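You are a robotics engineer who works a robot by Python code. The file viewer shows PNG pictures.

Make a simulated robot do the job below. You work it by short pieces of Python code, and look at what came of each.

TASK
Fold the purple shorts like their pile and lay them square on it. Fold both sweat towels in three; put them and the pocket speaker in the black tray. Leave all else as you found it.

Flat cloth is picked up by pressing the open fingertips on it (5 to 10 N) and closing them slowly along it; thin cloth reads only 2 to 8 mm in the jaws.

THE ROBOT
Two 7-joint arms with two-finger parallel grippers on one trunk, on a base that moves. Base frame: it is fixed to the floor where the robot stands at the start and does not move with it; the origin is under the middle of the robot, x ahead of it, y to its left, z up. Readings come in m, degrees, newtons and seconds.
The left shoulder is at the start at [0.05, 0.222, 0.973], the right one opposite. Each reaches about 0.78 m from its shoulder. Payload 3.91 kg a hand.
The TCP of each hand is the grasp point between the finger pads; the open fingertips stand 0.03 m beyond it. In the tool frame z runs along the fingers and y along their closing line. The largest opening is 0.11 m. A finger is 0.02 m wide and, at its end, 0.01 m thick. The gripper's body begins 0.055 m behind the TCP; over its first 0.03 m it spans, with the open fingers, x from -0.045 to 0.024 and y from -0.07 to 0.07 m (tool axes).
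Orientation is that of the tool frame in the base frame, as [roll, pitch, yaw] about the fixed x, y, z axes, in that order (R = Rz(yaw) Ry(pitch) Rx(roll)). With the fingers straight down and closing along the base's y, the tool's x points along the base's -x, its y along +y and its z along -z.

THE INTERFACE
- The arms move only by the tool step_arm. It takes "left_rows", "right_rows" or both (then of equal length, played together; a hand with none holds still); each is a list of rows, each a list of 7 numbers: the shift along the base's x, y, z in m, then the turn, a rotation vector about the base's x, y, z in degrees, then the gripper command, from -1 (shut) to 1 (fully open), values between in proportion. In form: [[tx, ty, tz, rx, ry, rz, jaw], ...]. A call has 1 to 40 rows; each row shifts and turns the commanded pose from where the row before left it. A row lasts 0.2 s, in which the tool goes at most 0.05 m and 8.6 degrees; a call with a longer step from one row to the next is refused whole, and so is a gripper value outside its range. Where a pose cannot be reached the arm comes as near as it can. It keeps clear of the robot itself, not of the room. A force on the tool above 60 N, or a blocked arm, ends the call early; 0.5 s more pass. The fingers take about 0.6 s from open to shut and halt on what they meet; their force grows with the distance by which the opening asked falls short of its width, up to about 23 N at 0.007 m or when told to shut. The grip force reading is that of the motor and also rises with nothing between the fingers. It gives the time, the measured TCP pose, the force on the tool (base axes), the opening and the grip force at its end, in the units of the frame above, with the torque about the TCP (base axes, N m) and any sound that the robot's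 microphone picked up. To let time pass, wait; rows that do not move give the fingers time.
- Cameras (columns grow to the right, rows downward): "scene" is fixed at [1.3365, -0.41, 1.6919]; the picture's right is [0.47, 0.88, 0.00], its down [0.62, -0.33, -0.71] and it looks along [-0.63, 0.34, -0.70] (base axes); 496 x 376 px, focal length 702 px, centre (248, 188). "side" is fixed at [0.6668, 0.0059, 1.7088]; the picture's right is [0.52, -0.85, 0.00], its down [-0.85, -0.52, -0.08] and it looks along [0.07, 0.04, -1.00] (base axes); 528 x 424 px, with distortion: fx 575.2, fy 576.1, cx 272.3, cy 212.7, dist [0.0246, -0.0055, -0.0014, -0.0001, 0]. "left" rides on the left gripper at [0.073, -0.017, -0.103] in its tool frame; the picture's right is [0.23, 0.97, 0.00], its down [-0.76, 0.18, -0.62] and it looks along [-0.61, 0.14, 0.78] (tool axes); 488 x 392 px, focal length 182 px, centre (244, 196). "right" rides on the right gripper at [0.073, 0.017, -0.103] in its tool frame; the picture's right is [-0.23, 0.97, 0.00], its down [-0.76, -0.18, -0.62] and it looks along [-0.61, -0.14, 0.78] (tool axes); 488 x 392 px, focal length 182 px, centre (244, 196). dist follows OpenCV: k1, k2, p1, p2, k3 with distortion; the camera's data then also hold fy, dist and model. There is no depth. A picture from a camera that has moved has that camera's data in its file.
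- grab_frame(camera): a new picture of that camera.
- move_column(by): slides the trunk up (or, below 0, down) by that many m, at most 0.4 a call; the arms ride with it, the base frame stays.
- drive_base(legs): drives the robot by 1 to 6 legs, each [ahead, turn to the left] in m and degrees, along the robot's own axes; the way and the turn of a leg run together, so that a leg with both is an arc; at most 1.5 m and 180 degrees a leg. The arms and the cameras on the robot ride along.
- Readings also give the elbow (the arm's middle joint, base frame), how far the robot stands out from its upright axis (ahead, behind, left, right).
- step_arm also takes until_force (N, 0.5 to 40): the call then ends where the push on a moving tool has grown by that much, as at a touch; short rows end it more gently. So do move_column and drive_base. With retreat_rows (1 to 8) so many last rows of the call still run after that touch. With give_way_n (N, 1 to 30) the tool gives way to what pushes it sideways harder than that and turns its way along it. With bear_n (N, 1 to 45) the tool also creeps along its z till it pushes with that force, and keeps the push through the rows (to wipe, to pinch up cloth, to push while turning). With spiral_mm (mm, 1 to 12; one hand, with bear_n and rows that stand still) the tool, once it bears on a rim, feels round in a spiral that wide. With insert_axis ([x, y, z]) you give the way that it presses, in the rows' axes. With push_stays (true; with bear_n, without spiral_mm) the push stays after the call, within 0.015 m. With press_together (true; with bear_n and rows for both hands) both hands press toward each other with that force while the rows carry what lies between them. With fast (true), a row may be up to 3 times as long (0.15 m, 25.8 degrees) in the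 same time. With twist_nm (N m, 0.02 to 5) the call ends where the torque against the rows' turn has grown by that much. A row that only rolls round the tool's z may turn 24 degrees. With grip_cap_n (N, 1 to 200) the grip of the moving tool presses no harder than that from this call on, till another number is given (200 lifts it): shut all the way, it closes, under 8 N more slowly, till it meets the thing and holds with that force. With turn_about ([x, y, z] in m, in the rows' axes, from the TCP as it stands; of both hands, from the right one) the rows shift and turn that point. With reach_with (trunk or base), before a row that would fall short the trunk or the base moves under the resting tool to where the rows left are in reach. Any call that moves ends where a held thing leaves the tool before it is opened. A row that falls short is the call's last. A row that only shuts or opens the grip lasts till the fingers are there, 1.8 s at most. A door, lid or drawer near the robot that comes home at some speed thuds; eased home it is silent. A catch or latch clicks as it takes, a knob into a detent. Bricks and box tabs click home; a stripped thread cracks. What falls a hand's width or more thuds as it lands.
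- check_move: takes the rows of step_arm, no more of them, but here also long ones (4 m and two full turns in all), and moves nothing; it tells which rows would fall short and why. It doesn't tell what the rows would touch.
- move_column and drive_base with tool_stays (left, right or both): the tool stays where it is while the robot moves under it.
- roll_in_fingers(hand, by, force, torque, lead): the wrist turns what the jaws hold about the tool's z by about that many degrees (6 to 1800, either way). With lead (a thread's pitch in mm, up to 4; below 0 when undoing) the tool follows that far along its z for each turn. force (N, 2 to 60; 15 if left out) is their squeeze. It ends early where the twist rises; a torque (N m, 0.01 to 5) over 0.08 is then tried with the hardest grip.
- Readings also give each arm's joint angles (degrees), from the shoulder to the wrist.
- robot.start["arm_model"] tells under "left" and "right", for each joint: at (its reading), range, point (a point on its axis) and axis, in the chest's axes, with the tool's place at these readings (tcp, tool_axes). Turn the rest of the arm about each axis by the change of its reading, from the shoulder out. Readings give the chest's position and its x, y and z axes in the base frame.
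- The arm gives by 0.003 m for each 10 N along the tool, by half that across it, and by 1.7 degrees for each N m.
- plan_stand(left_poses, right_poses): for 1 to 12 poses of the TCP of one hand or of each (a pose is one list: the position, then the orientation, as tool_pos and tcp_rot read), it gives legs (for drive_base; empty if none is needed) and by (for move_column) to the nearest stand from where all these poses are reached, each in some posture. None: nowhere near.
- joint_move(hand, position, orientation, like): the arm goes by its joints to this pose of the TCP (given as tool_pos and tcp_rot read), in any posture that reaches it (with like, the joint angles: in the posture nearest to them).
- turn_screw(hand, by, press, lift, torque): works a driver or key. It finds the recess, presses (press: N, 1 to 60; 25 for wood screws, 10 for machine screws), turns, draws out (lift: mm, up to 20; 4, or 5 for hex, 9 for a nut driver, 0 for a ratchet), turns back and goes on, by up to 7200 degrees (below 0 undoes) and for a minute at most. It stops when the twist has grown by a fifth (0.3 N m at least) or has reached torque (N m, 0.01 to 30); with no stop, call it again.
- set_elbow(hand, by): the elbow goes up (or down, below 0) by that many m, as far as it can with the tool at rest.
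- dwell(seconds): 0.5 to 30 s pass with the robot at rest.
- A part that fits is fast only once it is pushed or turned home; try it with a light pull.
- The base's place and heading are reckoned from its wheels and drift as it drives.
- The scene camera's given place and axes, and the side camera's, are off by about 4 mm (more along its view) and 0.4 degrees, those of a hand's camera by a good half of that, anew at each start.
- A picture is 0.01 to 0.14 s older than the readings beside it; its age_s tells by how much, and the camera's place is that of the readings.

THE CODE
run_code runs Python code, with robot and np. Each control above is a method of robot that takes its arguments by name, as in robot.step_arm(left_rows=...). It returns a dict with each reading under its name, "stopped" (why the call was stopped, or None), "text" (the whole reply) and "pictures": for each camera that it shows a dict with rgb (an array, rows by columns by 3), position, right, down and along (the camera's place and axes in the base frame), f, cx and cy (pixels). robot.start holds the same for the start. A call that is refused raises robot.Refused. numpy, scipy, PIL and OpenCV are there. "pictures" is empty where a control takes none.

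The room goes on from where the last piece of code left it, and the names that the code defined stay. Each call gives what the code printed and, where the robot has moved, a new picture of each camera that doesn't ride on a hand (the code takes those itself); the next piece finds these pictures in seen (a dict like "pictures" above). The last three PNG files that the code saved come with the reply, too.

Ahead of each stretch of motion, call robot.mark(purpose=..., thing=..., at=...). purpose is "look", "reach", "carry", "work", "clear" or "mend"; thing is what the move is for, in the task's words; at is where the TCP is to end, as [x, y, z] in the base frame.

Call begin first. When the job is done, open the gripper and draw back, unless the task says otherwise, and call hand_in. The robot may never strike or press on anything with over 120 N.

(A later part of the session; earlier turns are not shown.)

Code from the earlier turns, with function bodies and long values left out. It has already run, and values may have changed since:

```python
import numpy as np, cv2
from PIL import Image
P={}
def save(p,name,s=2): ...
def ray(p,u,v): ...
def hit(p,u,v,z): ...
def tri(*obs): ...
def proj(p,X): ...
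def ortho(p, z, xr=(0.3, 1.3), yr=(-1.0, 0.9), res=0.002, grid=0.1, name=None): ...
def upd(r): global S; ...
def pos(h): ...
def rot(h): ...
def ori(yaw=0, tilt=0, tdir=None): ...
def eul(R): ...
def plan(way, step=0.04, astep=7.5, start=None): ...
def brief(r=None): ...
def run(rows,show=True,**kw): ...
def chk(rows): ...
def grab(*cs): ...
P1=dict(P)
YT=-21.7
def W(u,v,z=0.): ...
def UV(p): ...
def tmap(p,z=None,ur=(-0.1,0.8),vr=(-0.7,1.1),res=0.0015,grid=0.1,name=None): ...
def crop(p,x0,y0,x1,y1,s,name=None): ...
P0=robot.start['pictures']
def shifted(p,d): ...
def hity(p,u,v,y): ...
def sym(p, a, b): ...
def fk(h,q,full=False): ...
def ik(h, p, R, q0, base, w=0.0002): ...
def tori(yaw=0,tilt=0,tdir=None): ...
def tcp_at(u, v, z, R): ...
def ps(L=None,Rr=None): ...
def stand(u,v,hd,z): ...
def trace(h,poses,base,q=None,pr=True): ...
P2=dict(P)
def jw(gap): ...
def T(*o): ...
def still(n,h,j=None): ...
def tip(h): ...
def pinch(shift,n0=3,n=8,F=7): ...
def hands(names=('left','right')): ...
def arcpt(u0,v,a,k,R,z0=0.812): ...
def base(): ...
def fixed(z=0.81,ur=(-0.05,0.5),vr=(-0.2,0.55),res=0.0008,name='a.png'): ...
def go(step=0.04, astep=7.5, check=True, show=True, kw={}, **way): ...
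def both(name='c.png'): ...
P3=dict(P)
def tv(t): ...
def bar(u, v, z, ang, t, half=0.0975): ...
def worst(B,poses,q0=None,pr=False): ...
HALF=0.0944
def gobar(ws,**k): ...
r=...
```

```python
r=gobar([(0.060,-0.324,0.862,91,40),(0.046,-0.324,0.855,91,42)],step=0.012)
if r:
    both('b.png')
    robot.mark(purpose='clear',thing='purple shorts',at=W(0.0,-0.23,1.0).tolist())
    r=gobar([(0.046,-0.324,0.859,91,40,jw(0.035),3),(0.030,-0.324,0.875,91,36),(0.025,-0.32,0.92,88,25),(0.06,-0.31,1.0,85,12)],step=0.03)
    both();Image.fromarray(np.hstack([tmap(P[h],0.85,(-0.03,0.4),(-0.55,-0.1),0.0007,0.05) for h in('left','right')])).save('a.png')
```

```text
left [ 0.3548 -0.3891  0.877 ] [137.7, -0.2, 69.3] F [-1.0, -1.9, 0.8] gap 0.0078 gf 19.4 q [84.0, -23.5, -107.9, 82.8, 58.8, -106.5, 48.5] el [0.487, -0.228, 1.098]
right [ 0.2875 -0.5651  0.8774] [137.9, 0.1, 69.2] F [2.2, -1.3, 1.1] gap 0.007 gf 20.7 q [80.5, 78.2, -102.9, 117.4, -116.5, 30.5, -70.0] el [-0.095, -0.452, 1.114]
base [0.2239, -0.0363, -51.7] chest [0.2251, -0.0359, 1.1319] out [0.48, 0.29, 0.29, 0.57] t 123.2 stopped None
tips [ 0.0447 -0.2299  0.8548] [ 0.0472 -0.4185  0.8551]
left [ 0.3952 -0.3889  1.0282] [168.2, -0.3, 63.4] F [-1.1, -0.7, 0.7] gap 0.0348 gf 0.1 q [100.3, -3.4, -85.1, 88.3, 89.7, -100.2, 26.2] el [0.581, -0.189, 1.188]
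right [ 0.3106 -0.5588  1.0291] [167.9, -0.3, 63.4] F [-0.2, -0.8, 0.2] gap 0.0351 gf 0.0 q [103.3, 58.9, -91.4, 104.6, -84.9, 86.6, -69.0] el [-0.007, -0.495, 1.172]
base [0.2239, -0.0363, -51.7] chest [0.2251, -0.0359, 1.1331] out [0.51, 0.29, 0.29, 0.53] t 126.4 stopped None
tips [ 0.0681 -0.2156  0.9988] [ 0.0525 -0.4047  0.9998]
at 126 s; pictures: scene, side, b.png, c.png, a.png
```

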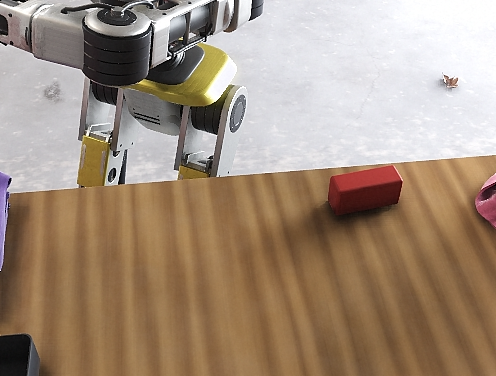

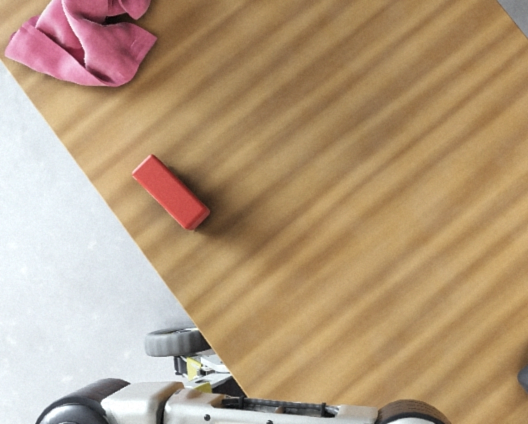

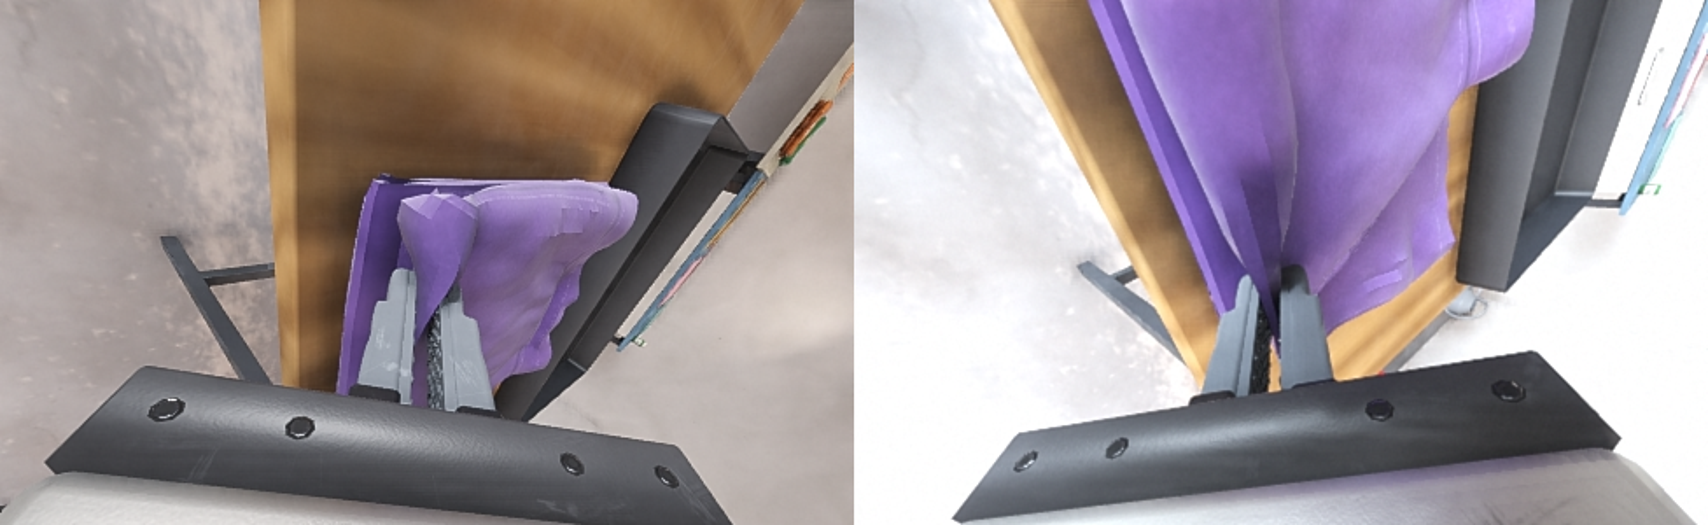

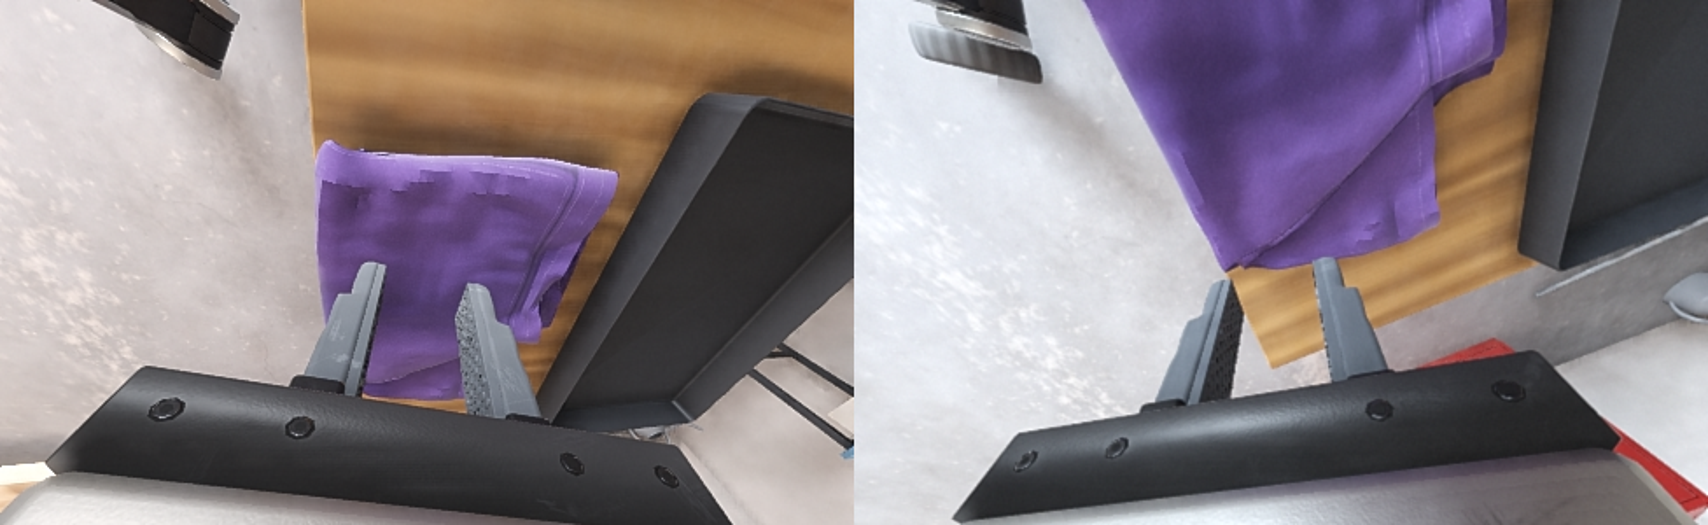

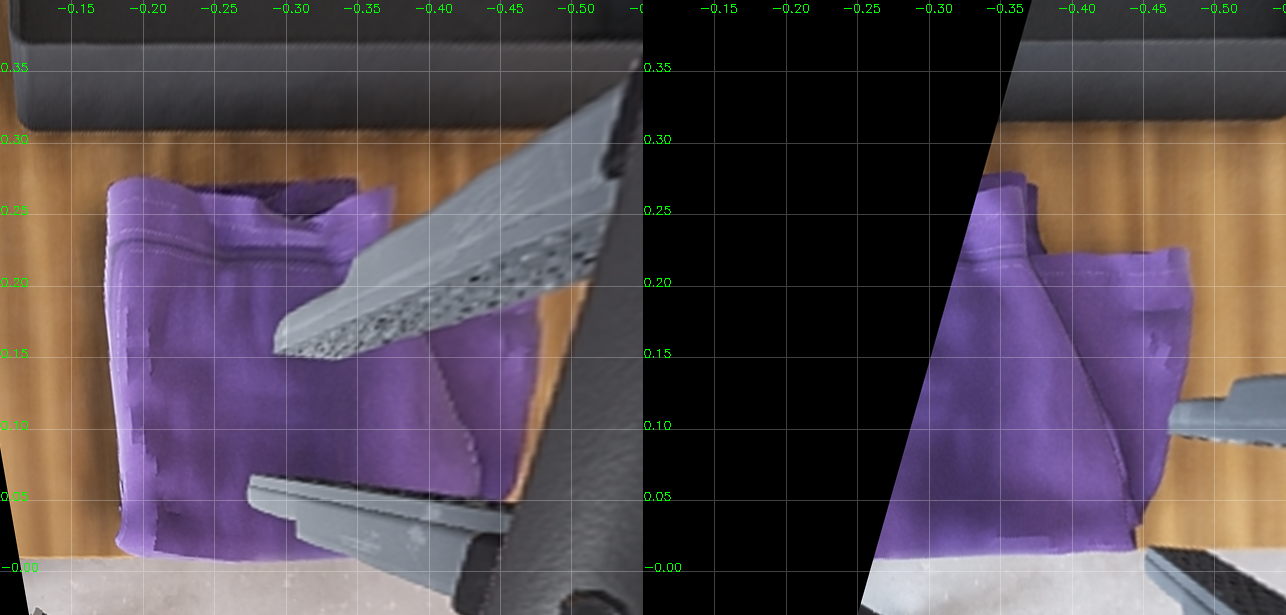

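```python
robot.mark(purpose='work',thing='purple shorts',at=W(0.022,-0.24,0.862).tolist())
r=go(astep=8.4,left=[((0.02,-0.20,0.95),tori(-45,5,0),jw(0.05)),((-0.015,-0.238,0.88),tori(0,0),None),((-0.012,-0.238,0.834),None,None)],
     right=[((0.02,-0.42,0.95),tori(-140,5,0),jw(0.05)),((-0.015,-0.407,0.88),tori(-180,0),None),((-0.012,-0.407,0.834),None,None)])
if r:
    both('b.png')
    r=go(step=0.008,left=[((0.022,-0.238,0.834),None,None)],right=[((0.022,-0.407,0.834),None,None)])
    r=go(left=[((0.008,-0.238,0.85),None,None),((0.02,-0.245,0.92),None,jw(0.03)),((0.12,-0.27,0.95),tori(0,10),jw(0.02))],right=[((0.008,-0.407,0.85),None,None),((0.01,-0.42,0.92),None,None),((0.02,-0.47,1.0),tori(-180,20,20),None)])
    both();Image.fromarray(np.hstack([tmap(P[h],0.85,(-0.03,0.4),(-0.55,-0.1),0.0007,0.05) for h in('left','right')])).save('a.png')
```

```text
left [ 0.3172 -0.3825  0.8644] [179.8, 0.1, 158.0] F [-0.2, -0.2, -0.1] gap 0.0508 gf 0.1 q [81.2, -11.5, -96.8, 82.5, 82.1, -84.1, 124.6] el [0.545, -0.209, 1.088]
right [ 0.2556 -0.5397  0.8641] [-179.8, -0.1, -21.8] F [-0.1, -2.3, 0.0] gap 0.051 gf 0.0 q [89.8, 62.0, -105.1, 107.4, -94.6, 75.3, 16.2] el [-0.02, -0.493, 1.128]
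base [0.2239, -0.0363, -51.7] chest [0.225, -0.0359, 1.1338] out [0.51, 0.29, 0.29, 0.54] t 130.1 stopped None
tips [-0.0128 -0.238   0.8344] [-0.0119 -0.4068  0.8341]
left [ 0.3501 -0.3955  0.8651] [179.8, 0.0, 158.1] F [-2.5, -0.6, -0.1] gap 0.0496 gf 0.1 q [81.4, -8.1, -96.0, 80.6, 82.4, -84.1, 119.4] el [0.561, -0.202, 1.088]
right [ 0.2866 -0.5521  0.8645] [-179.8, 0.0, -21.8] F [-1.1, -1.2, -0.7] gap 0.0499 gf 0.1 q [89.1, 55.6, -103.8, 100.6, -93.0, 75.8, 15.5] el [0.012, -0.503, 1.126]
base [0.2239, -0.0363, -51.7] chest [0.2248, -0.0357, 1.1338] out [0.54, 0.29, 0.29, 0.52] t 131.6 stopped None
tips [ 0.0225 -0.2379  0.8351] [ 0.0214 -0.4069  0.8345]
left [ 0.4242 -0.4598  0.9786] [-179.9, 10.1, 158.2] F [-1.1, 1.0, -1.8] gap 0.0197 gf 0.0 q [94.5, -9.9, -89.4, 66.2, 84.4, -94.3, 105.5] el [0.554, -0.208, 1.156]
right [ 0.2517 -0.6097  1.0284] [-173.0, -18.8, -22.8] F [-0.5, -0.9, 1.0] gap 0.0499 gf 0.0 q [100.5, 71.0, -89.2, 97.9, -77.5, 81.5, -2.6] el [-0.063, -0.473, 1.155]
base [0.2239, -0.0363, -51.7] chest [0.225, -0.0358, 1.1332] out [0.54, 0.29, 0.29, 0.56] t 133.4 stopped None
tips [ 0.1204 -0.2704  0.9491] [ 0.02   -0.47    1.0002]
at 133 s; pictures: scene, side, b.png, c.png, a.png
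```

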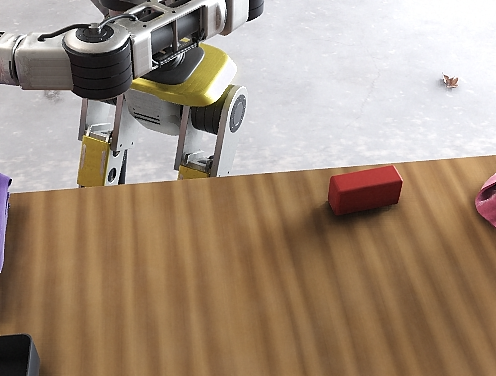

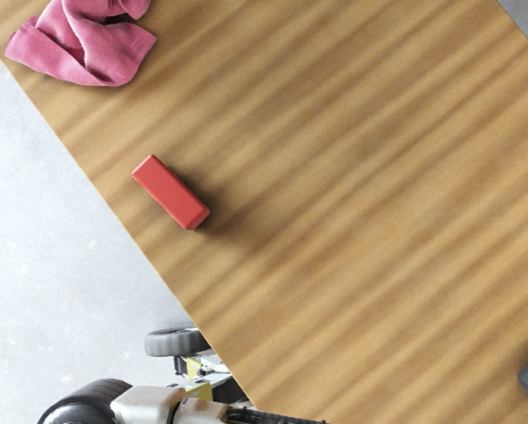

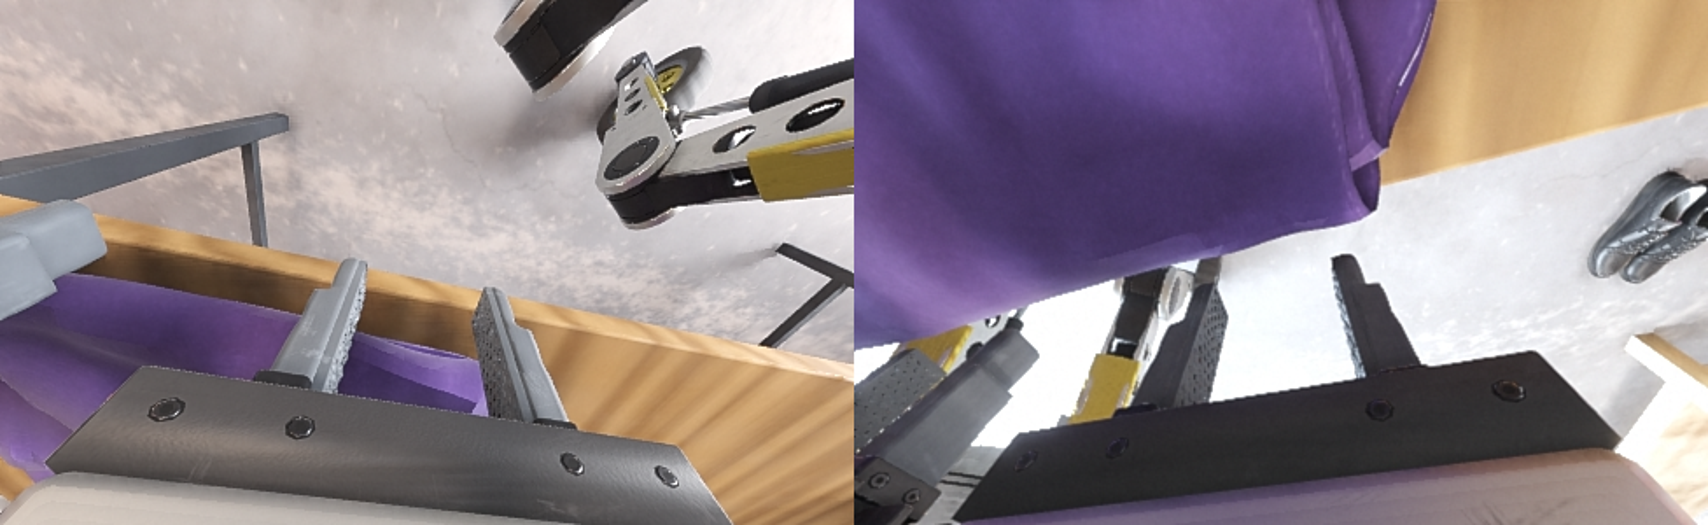

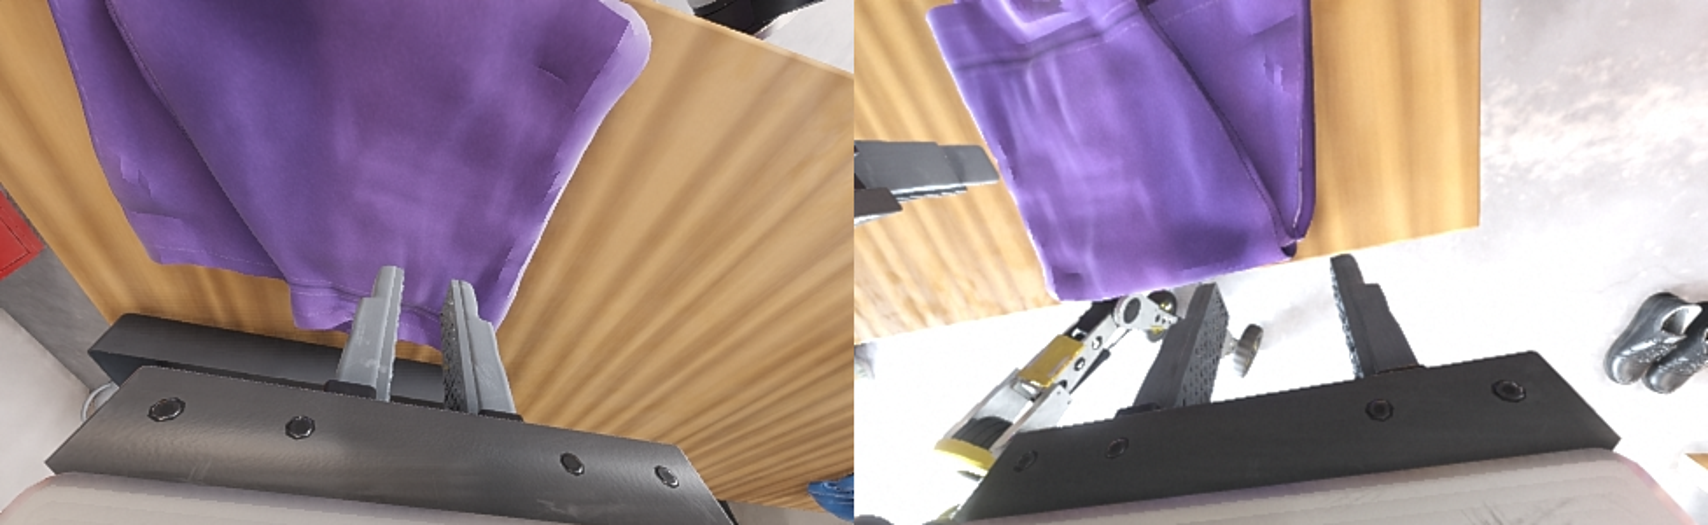

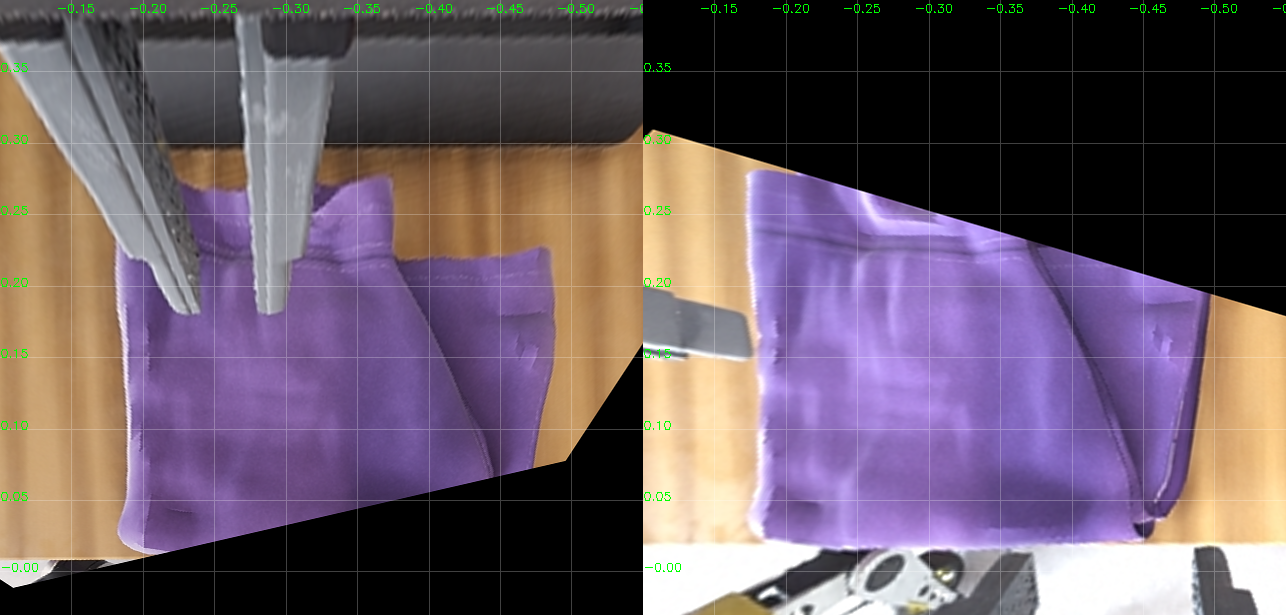

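```python
Rk=tori(-25,22,-45)
r=go(left=[((0.20,-0.292,0.885),Rk,jw(0.008)),((0.222,-0.293,0.855),Rk,None)])
if r:
    r=go(step=0.018,left=[((0.25,-0.293,0.851),Rk,None),((0.298,-0.293,0.849),Rk,None)])
    robot.mark(purpose='clear',thing='purple shorts',at=W(0.2,-0.2,1.05).tolist())
    r=go(left=[((0.295,-0.285,0.90),Rk,None),((0.22,-0.17,1.03),tori(-20,10,-30),jw(0.04))],right=[((0.04,-0.46,1.02),None,None),((0.08,-0.43,1.05),tori(-180,25,20),None)])
    both();Image.fromarray(np.hstack([tmap(P[h],0.85,(-0.03,0.4),(-0.55,-0.1),0.0007,0.05) for h in('left','right')])).save('a.png')
```

```text
left [ 0.5103 -0.5099  0.8826] [-172.0, 20.7, 135.0] F [-0.9, -2.0, 0.7] gap 0.007 gf 0.1 q [84.5, -0.5, -97.6, 65.0, 69.8, -67.6, 76.3] el [0.596, -0.183, 1.105]
right [ 0.252  -0.6099  1.0283] [-173.0, -18.7, -22.9] F [0.6, -2.2, 1.4] gap 0.0499 gf 0.1 q [100.7, 70.9, -90.0, 97.9, -77.6, 81.0, -2.5] el [-0.063, -0.473, 1.158]
base [0.2239, -0.0363, -51.7] chest [0.2248, -0.0358, 1.136] out [0.57, 0.29, 0.29, 0.56] t 134.9 stopped None
tips [ 0.2217 -0.2931  0.8548] [ 0.0203 -0.47    1.0001]
left [ 0.581  -0.5378  0.8769] [-172.0, 20.6, 134.5] F [-2.8, -0.8, -2.2] gap 0.007 gf 0.1 q [82.2, -2.6, -94.0, 45.8, 73.6, -63.9, 57.6] el [0.586, -0.188, 1.094]
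right [ 0.2521 -0.6098  1.0282] [-173.0, -18.7, -22.8] F [0.7, -2.2, 1.4] gap 0.0499 gf 0.0 q [100.7, 70.9, -90.0, 97.9, -77.6, 81.0, -2.5] el [-0.063, -0.473, 1.157]
base [0.2239, -0.0363, -51.7] chest [0.225, -0.0358, 1.136] out [0.64, 0.29, 0.29, 0.56] t 136.3 stopped None
tips [ 0.2976 -0.2929  0.8491] [ 0.0203 -0.4699  1.    ]
left [ 0.5563 -0.4014  1.0598] [-178.2, 10.0, 138.7] F [-1.2, -1.2, -0.7] gap 0.0406 gf 0.0 q [103.3, 16.7, -86.8, 83.2, 92.6, -94.5, 76.8] el [0.658, -0.118, 1.201]
right [ 0.3201 -0.5953  1.0768] [-170.9, -23.3, -23.6] F [0.4, -1.5, -0.3] gap 0.0499 gf 0.1 q [105.1, 61.2, -88.2, 94.2, -74.7, 80.4, 4.5] el [-0.019, -0.49, 1.175]
base [0.2239, -0.0363, -51.7] chest [0.2249, -0.0361, 1.1324] out [0.56, 0.29, 0.35, 0.54] t 138.1 stopped None
tips [ 0.2209 -0.1699  1.0303] [ 0.0804 -0.4304  1.0496]
at 138 s; pictures: scene, side, c.png, a.png
```

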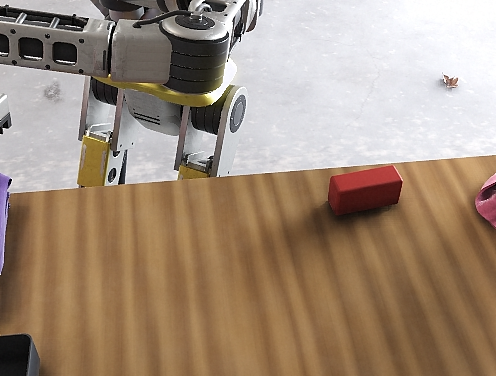

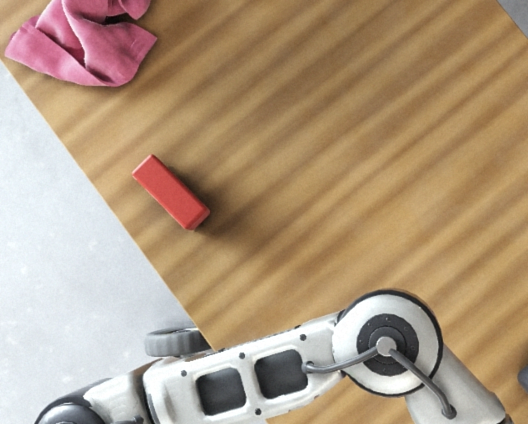

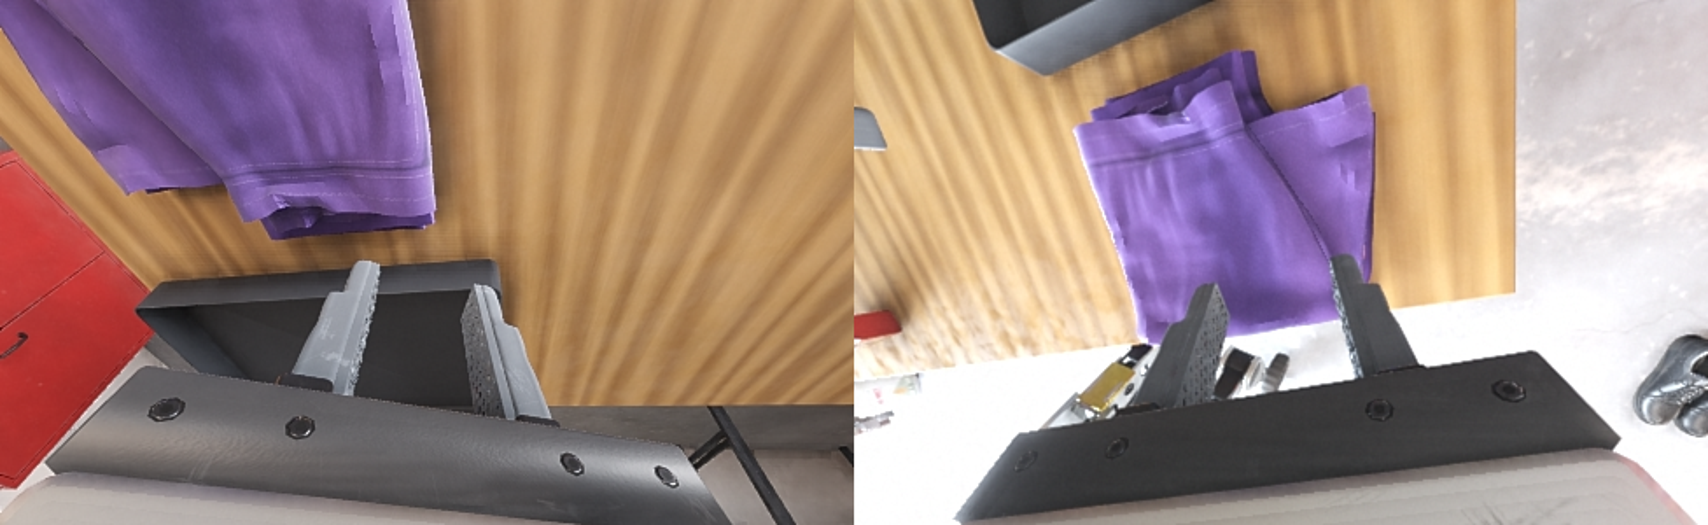

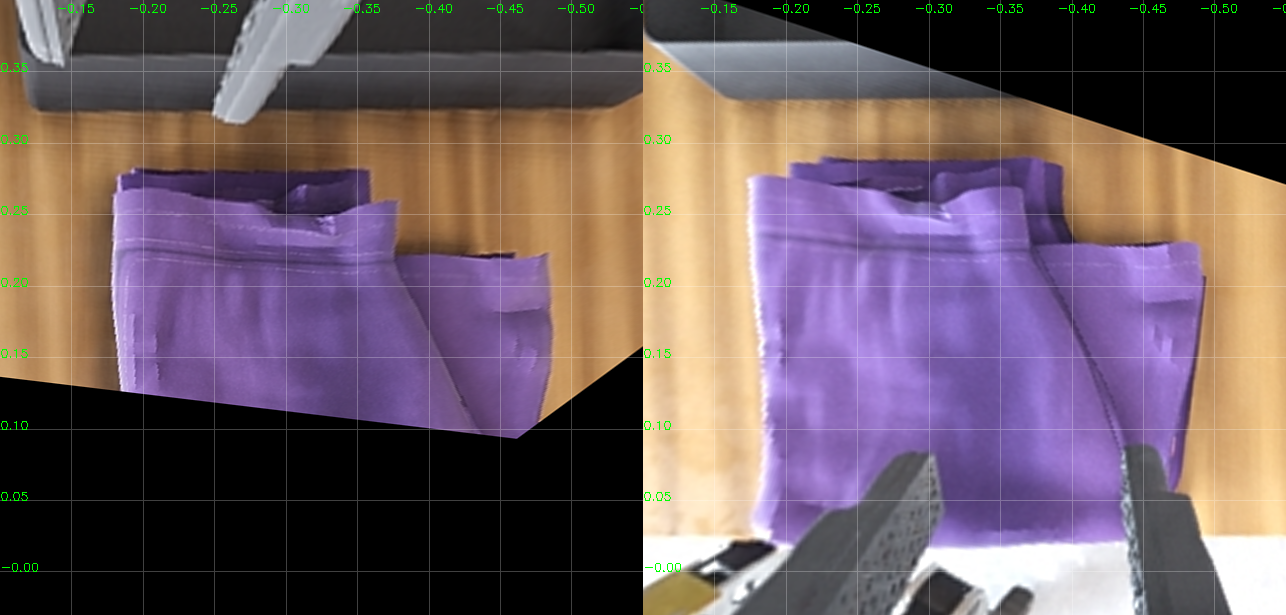

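```python
robot.mark(purpose='reach',thing='pink sweat towel',at=W(0.22,0.66,0.84).tolist())
r=upd(robot.drive_base(legs=[[0.04,36]]));print(r['stopped'],tip('left'),tip('right'),UV([*base()[:2],0]),base()[2]-YT)
r=go(left=[((0.22,0.45,1.03),tori(15,10),None),((0.17,0.66,0.98),tori(35,10),None)],right=[((0.24,-0.05,1.05),tori(-180,25,10),None),((0.2,0.0,1.05),tori(-170,25,20),None)])
grab('left','side');Pa=P['left'];save(P['left'],'l.png');crop(P['side'],0,0,180,110,6,'b.png')
tmap(P['left'],0.81,(-0.05,0.7),(0.5,1.0),0.0006,0.05,'a.png');
```

```text
None [0.3011 0.1295 1.0303] [ 0.3429 -0.1631  1.0499] [-0.191   0.0416  0.    ] 6.5
left [0.8145 0.3834 1.0095] [-179.9, 10.1, -166.9] F [-0.7, -2.0, -0.9] gap 0.0406 gf 0.1 q [96.5, 81.8, -85.3, 77.3, 84.5, -91.8, 23.3] el [0.501, 0.4091, 1.142]
right [ 0.5904 -0.2393  1.0771] [-175.4, -24.5, -12.6] F [1.5, -1.5, 0.8] gap 0.0499 gf 0.0 q [114.4, 39.1, -88.7, 128.2, -89.0, 85.3, 86.7] el [0.415, -0.509, 1.234]
base [0.2552, -0.0567, -15.2] chest [0.2572, -0.0574, 1.1332] out [0.46, 0.29, 0.63, 0.45] t 143.8 stopped None
tips [0.1704 0.6603 0.98  ] [0.1999 0.0003 1.0499]
at 144 s; pictures: scene, side, l.png, b.png, a.png
```

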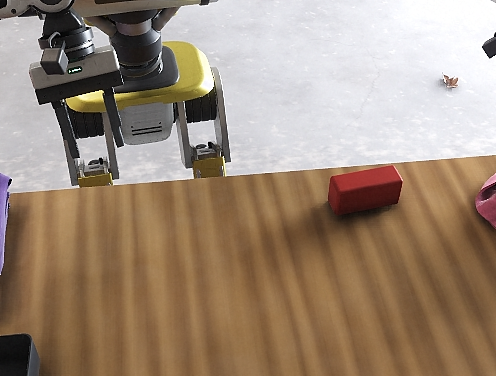

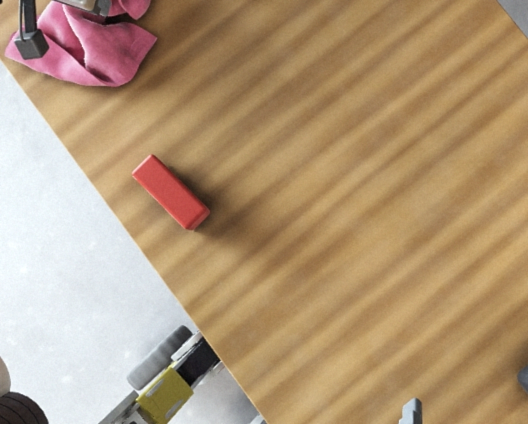

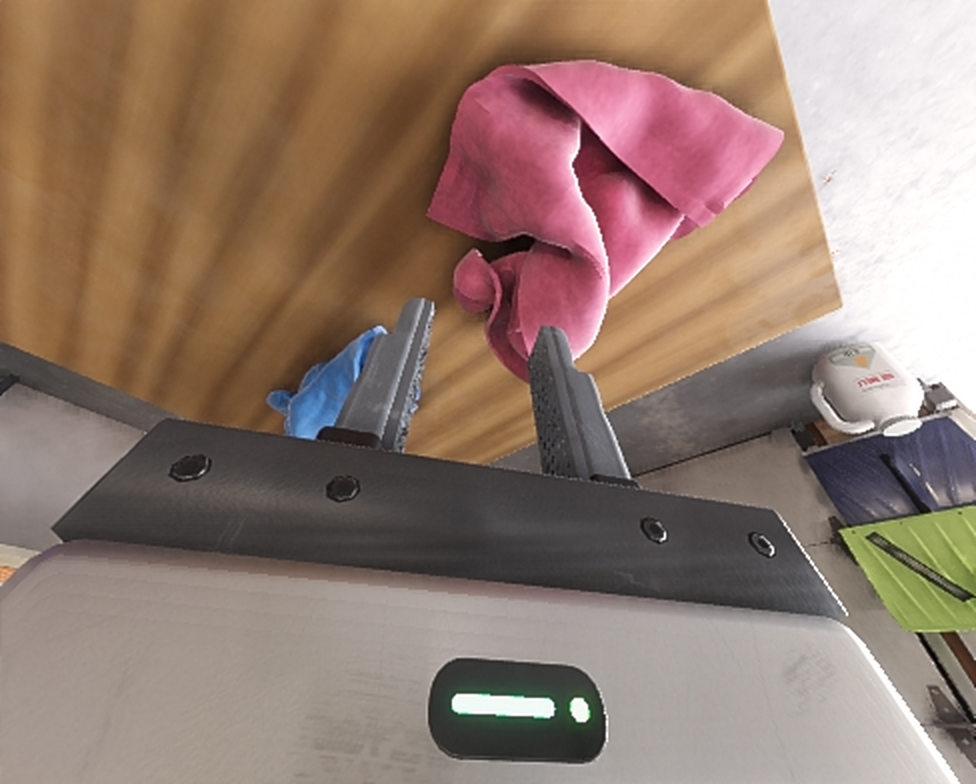

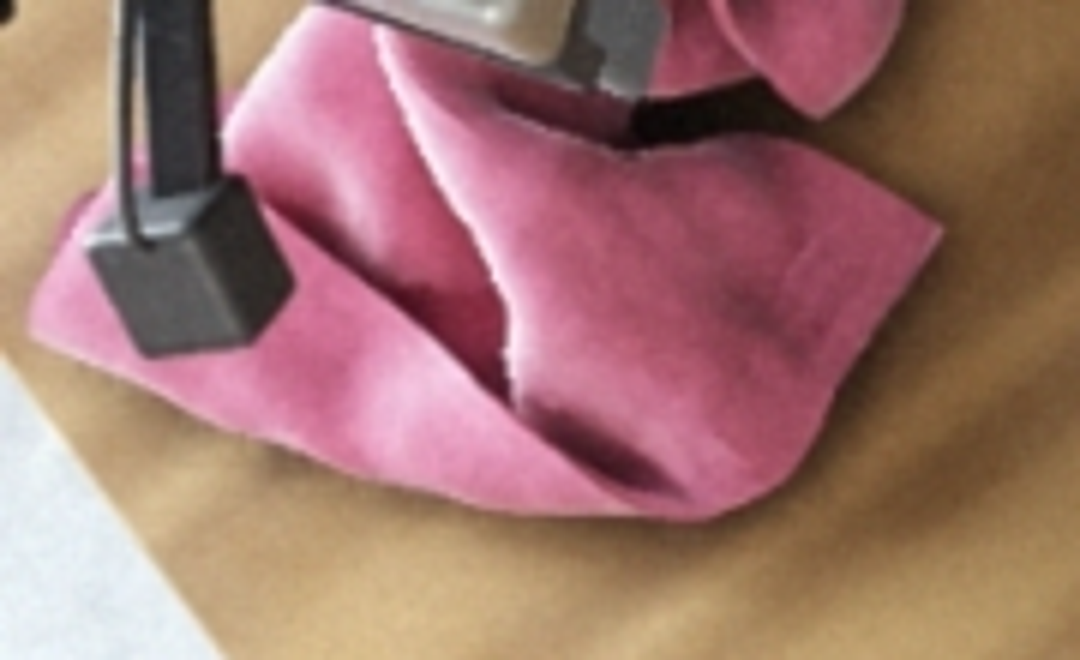

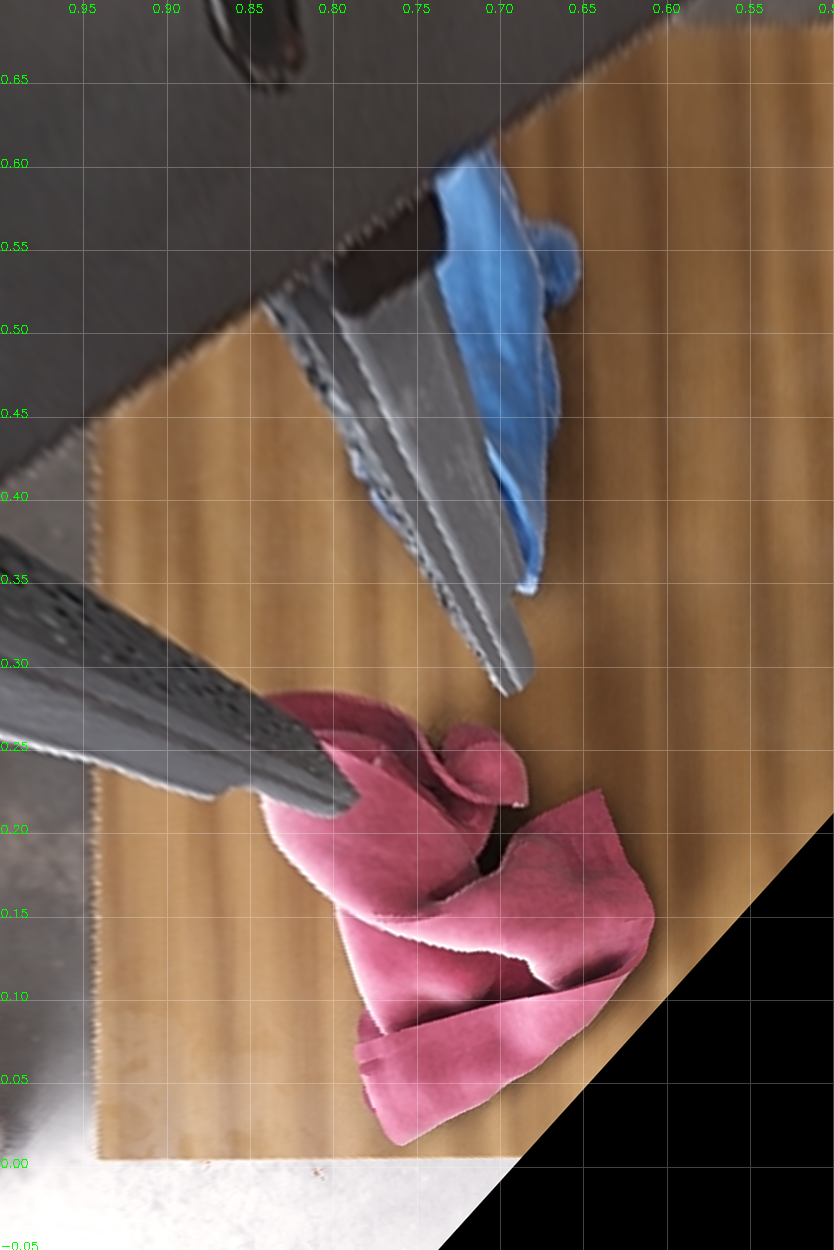

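```python
a=crop(P2['left'],240,80,320,175,10);b=crop(P1['left'],190,165,254,225,12)
c=crop(P3['left'],295,180,390,250,9)
H=max(a.shape[0],b.shape[0]);pad=lambda x,h,w:np.pad(x,((0,h-x.shape[0]),(0,w-x.shape[1]),(0,0)))
Image.fromarray(np.hstack([pad(a,H,a.shape[1]),pad(b,H,b.shape[1])])).save('a.png');Image.fromarray(c).save('b.png')
crop(Pa,200,20,400,200,6,'c.png');
```

```text
at 144 s; pictures: a.png, b.png, c.png
```

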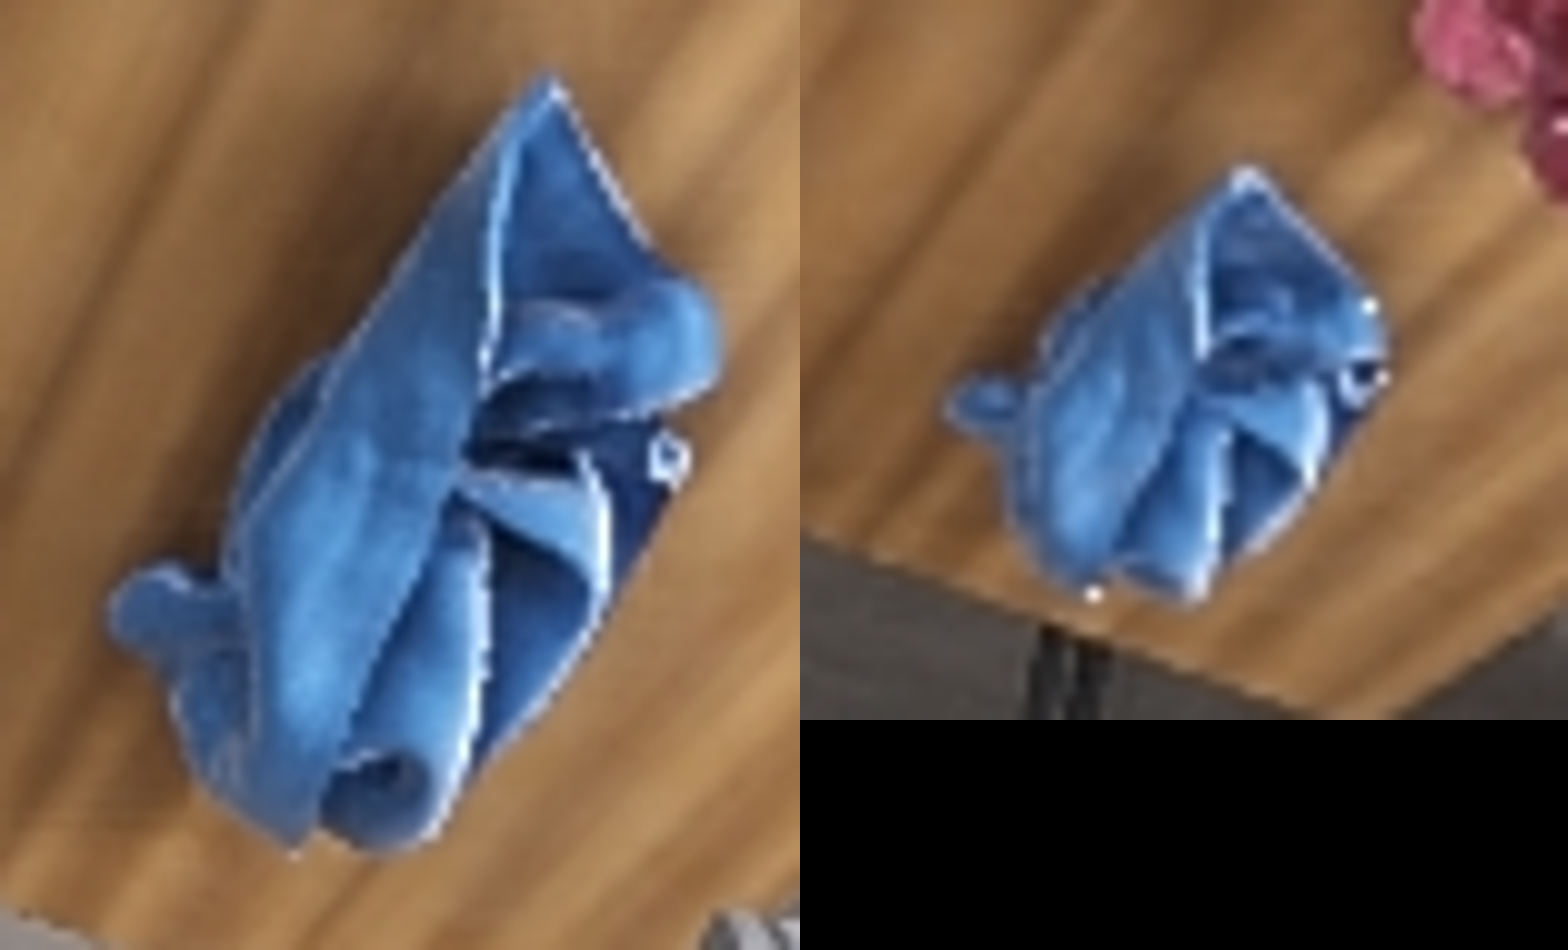

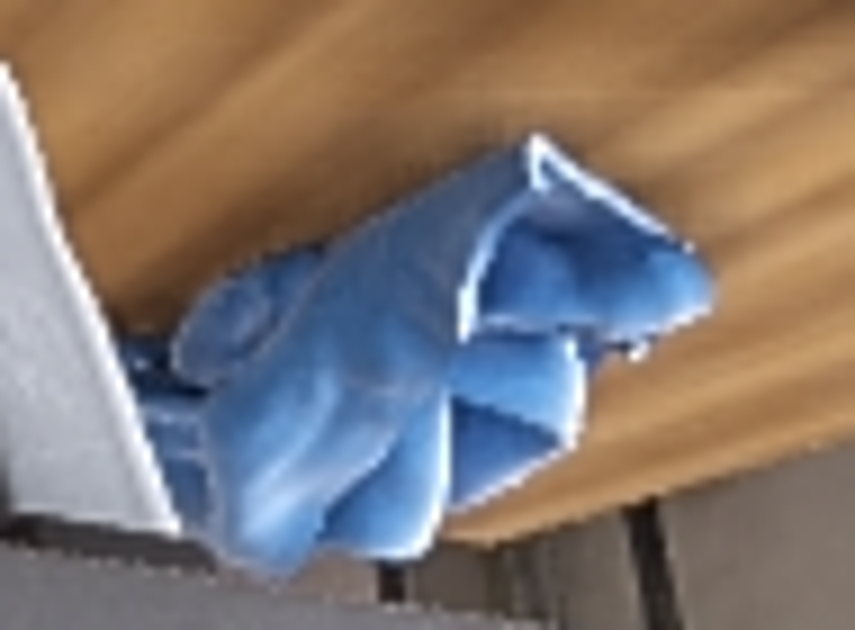

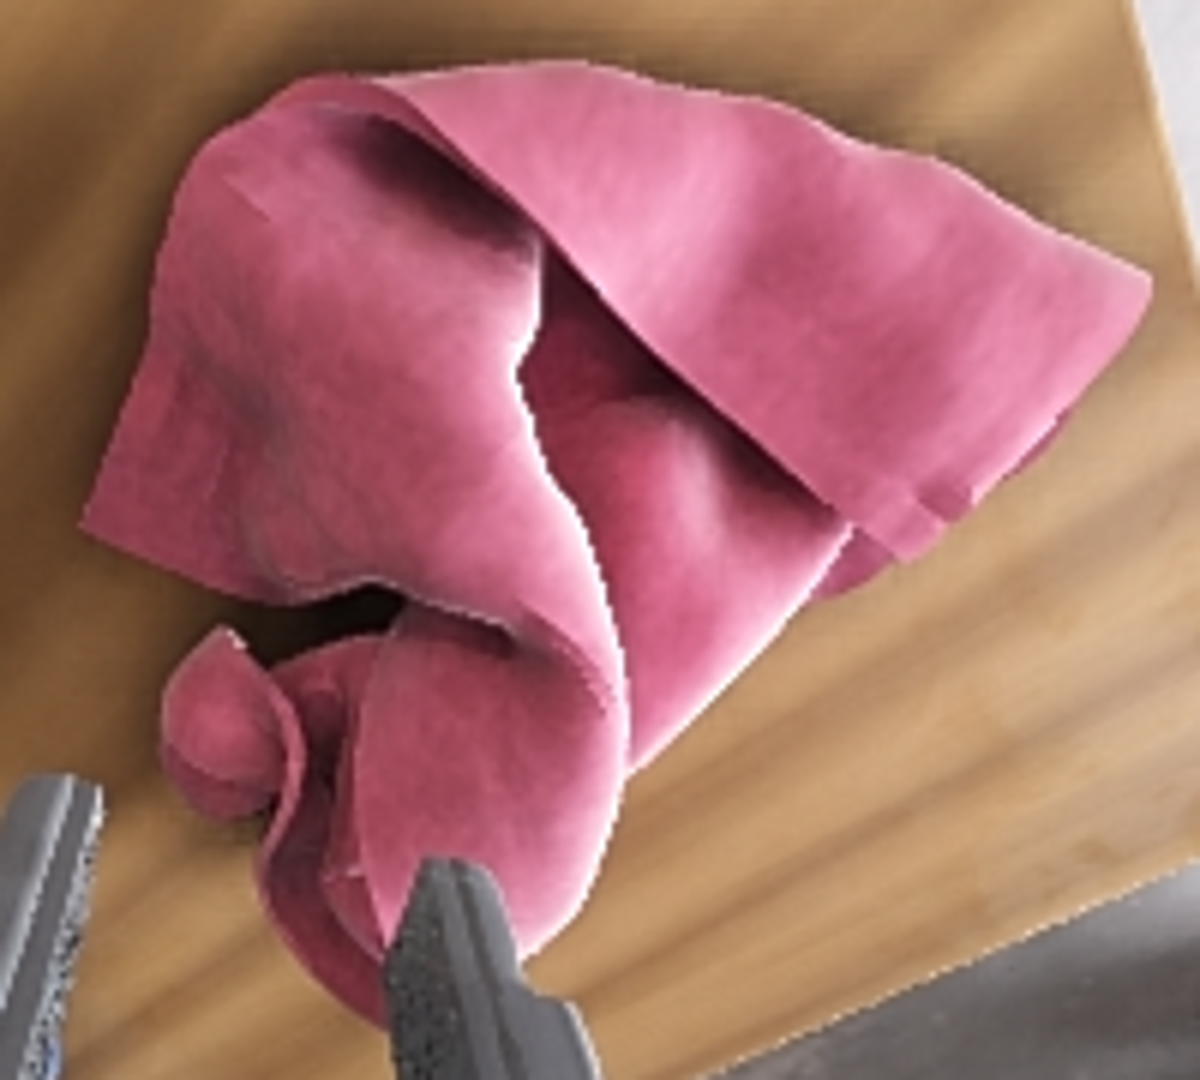

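```python
def epi(p,uv,q,zs,box,s,name=None):
    # draw the ray of pixel uv of picture p into picture q, with heights
    x0,y0,x1,y1=box;im=crop(q,x0,y0,x1,y1,s).copy()
    for pt in uv:
        for z in zs:
            a=proj(q,hit(p,*pt,z));c=(int((a[0]-x0)*s),int((a[1]-y0)*s))
            cv2.circle(im,c,2,(0,255,0),-1);cv2.putText(im,'%d'%round(z*100),(c[0]+3,c[1]),0,0.35,(255,255,0),1)
    if name: Image.fromarray(im).save(name)
    return im
pts=[(213.3,107.8),(350.8,113.7)]
a=epi(Pa,pts,P0['side'],np.arange(0.79,0.87,0.02),(0,0,180,100),7)
b=epi(Pa,pts,P1['left'],np.arange(0.79,0.87,0.02),(220,120,310,195),10)
Image.fromarray(a).save('a.png');Image.fromarray(b).save('b.png')
for z in(0.805,0.82,0.835): print([UV(hit(Pa,*p,z)) for p in pts])
```

```text
[array([0.2289, 0.6423, 0.805 ]), array([0.0722, 0.7916, 0.805 ])]
[array([0.2224, 0.6397, 0.82  ]), array([0.0737, 0.7814, 0.82  ])]
[array([0.2159, 0.6372, 0.835 ]), array([0.0752, 0.7712, 0.835 ])]
at 144 s; pictures: a.png, b.png
```

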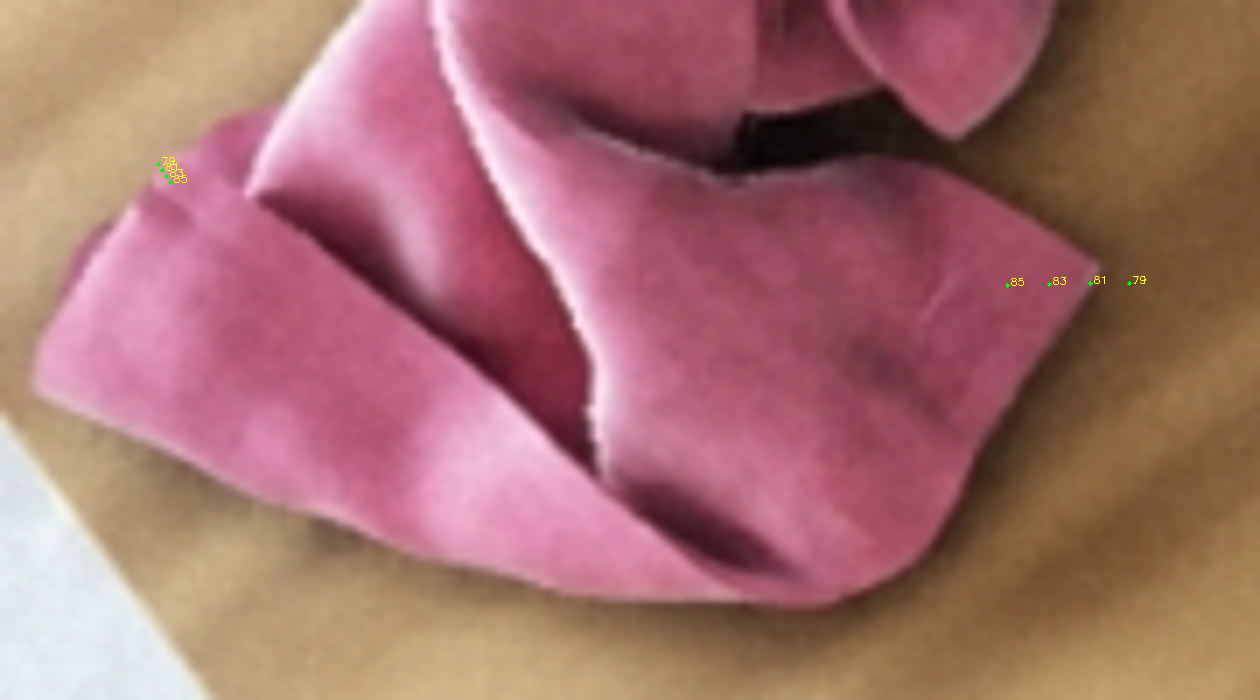

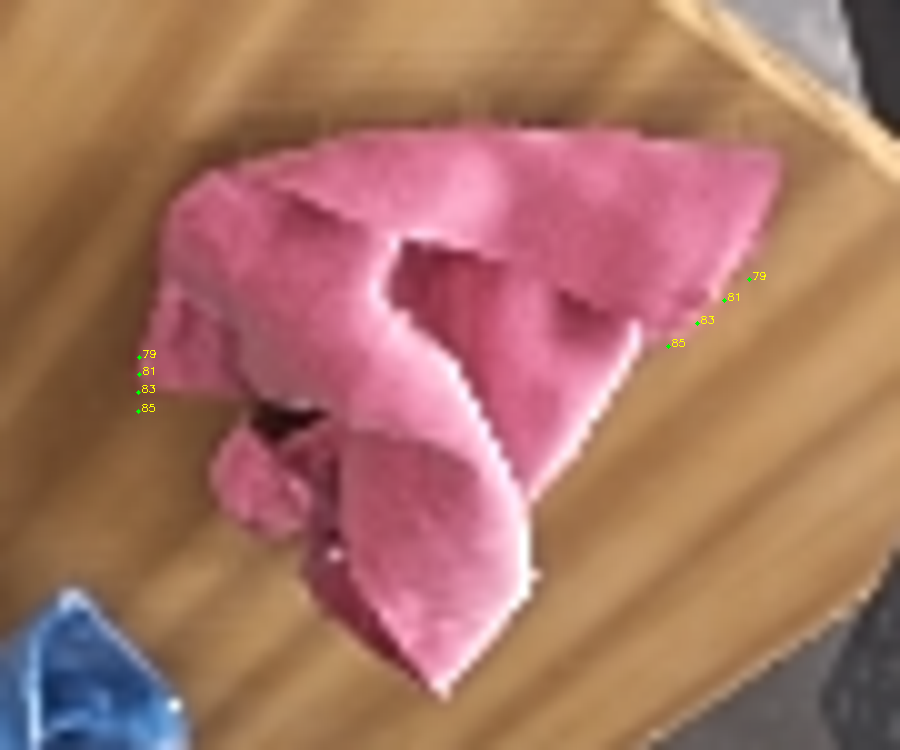

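```python
w0=0.04;hB=0.003;t0=np.degrees(np.arcsin(hB/(w0+0.014)))
r=go(left=[((0.195,0.648,0.90),tori(27,t0,114),jw(w0)),((0.202,0.647,0.855),tori(24,t0,114),None)])
grab('left');Pb=P['left'];save(Pb,'l.png')
a=epi(Pa,pts,Pb,np.arange(0.79,0.87,0.02),(140,20,440,240),4,'b.png')
tmap(Pb,0.812,(0.1,0.32),(0.55,0.77),0.0003,0.02,'a.png');
```

```text
left [0.8439 0.3587 0.885 ] [176.9, -0.1, -177.7] F [0.5, -0.5, 1.4] gap 0.0406 gf 0.0 q [84.6, 67.9, -94.0, 60.7, 89.6, -81.7, 10.8] el [0.56, 0.368, 1.118]
right [ 0.5905 -0.2394  1.0772] [-175.3, -24.5, -12.6] F [1.6, -1.8, -0.1] gap 0.0499 gf 0.1 q [114.4, 39.1, -88.5, 128.1, -88.9, 85.4, 86.6] el [0.415, -0.509, 1.233]
base [0.2553, -0.0567, -15.2] chest [0.2571, -0.0574, 1.1322] out [0.51, 0.29, 0.61, 0.45] t 145.3 stopped None
tips [0.2018 0.6468 0.855 ] [0.2    0.0003 1.05  ]
at 145 s; pictures: scene, side, l.png, b.png, a.png
```

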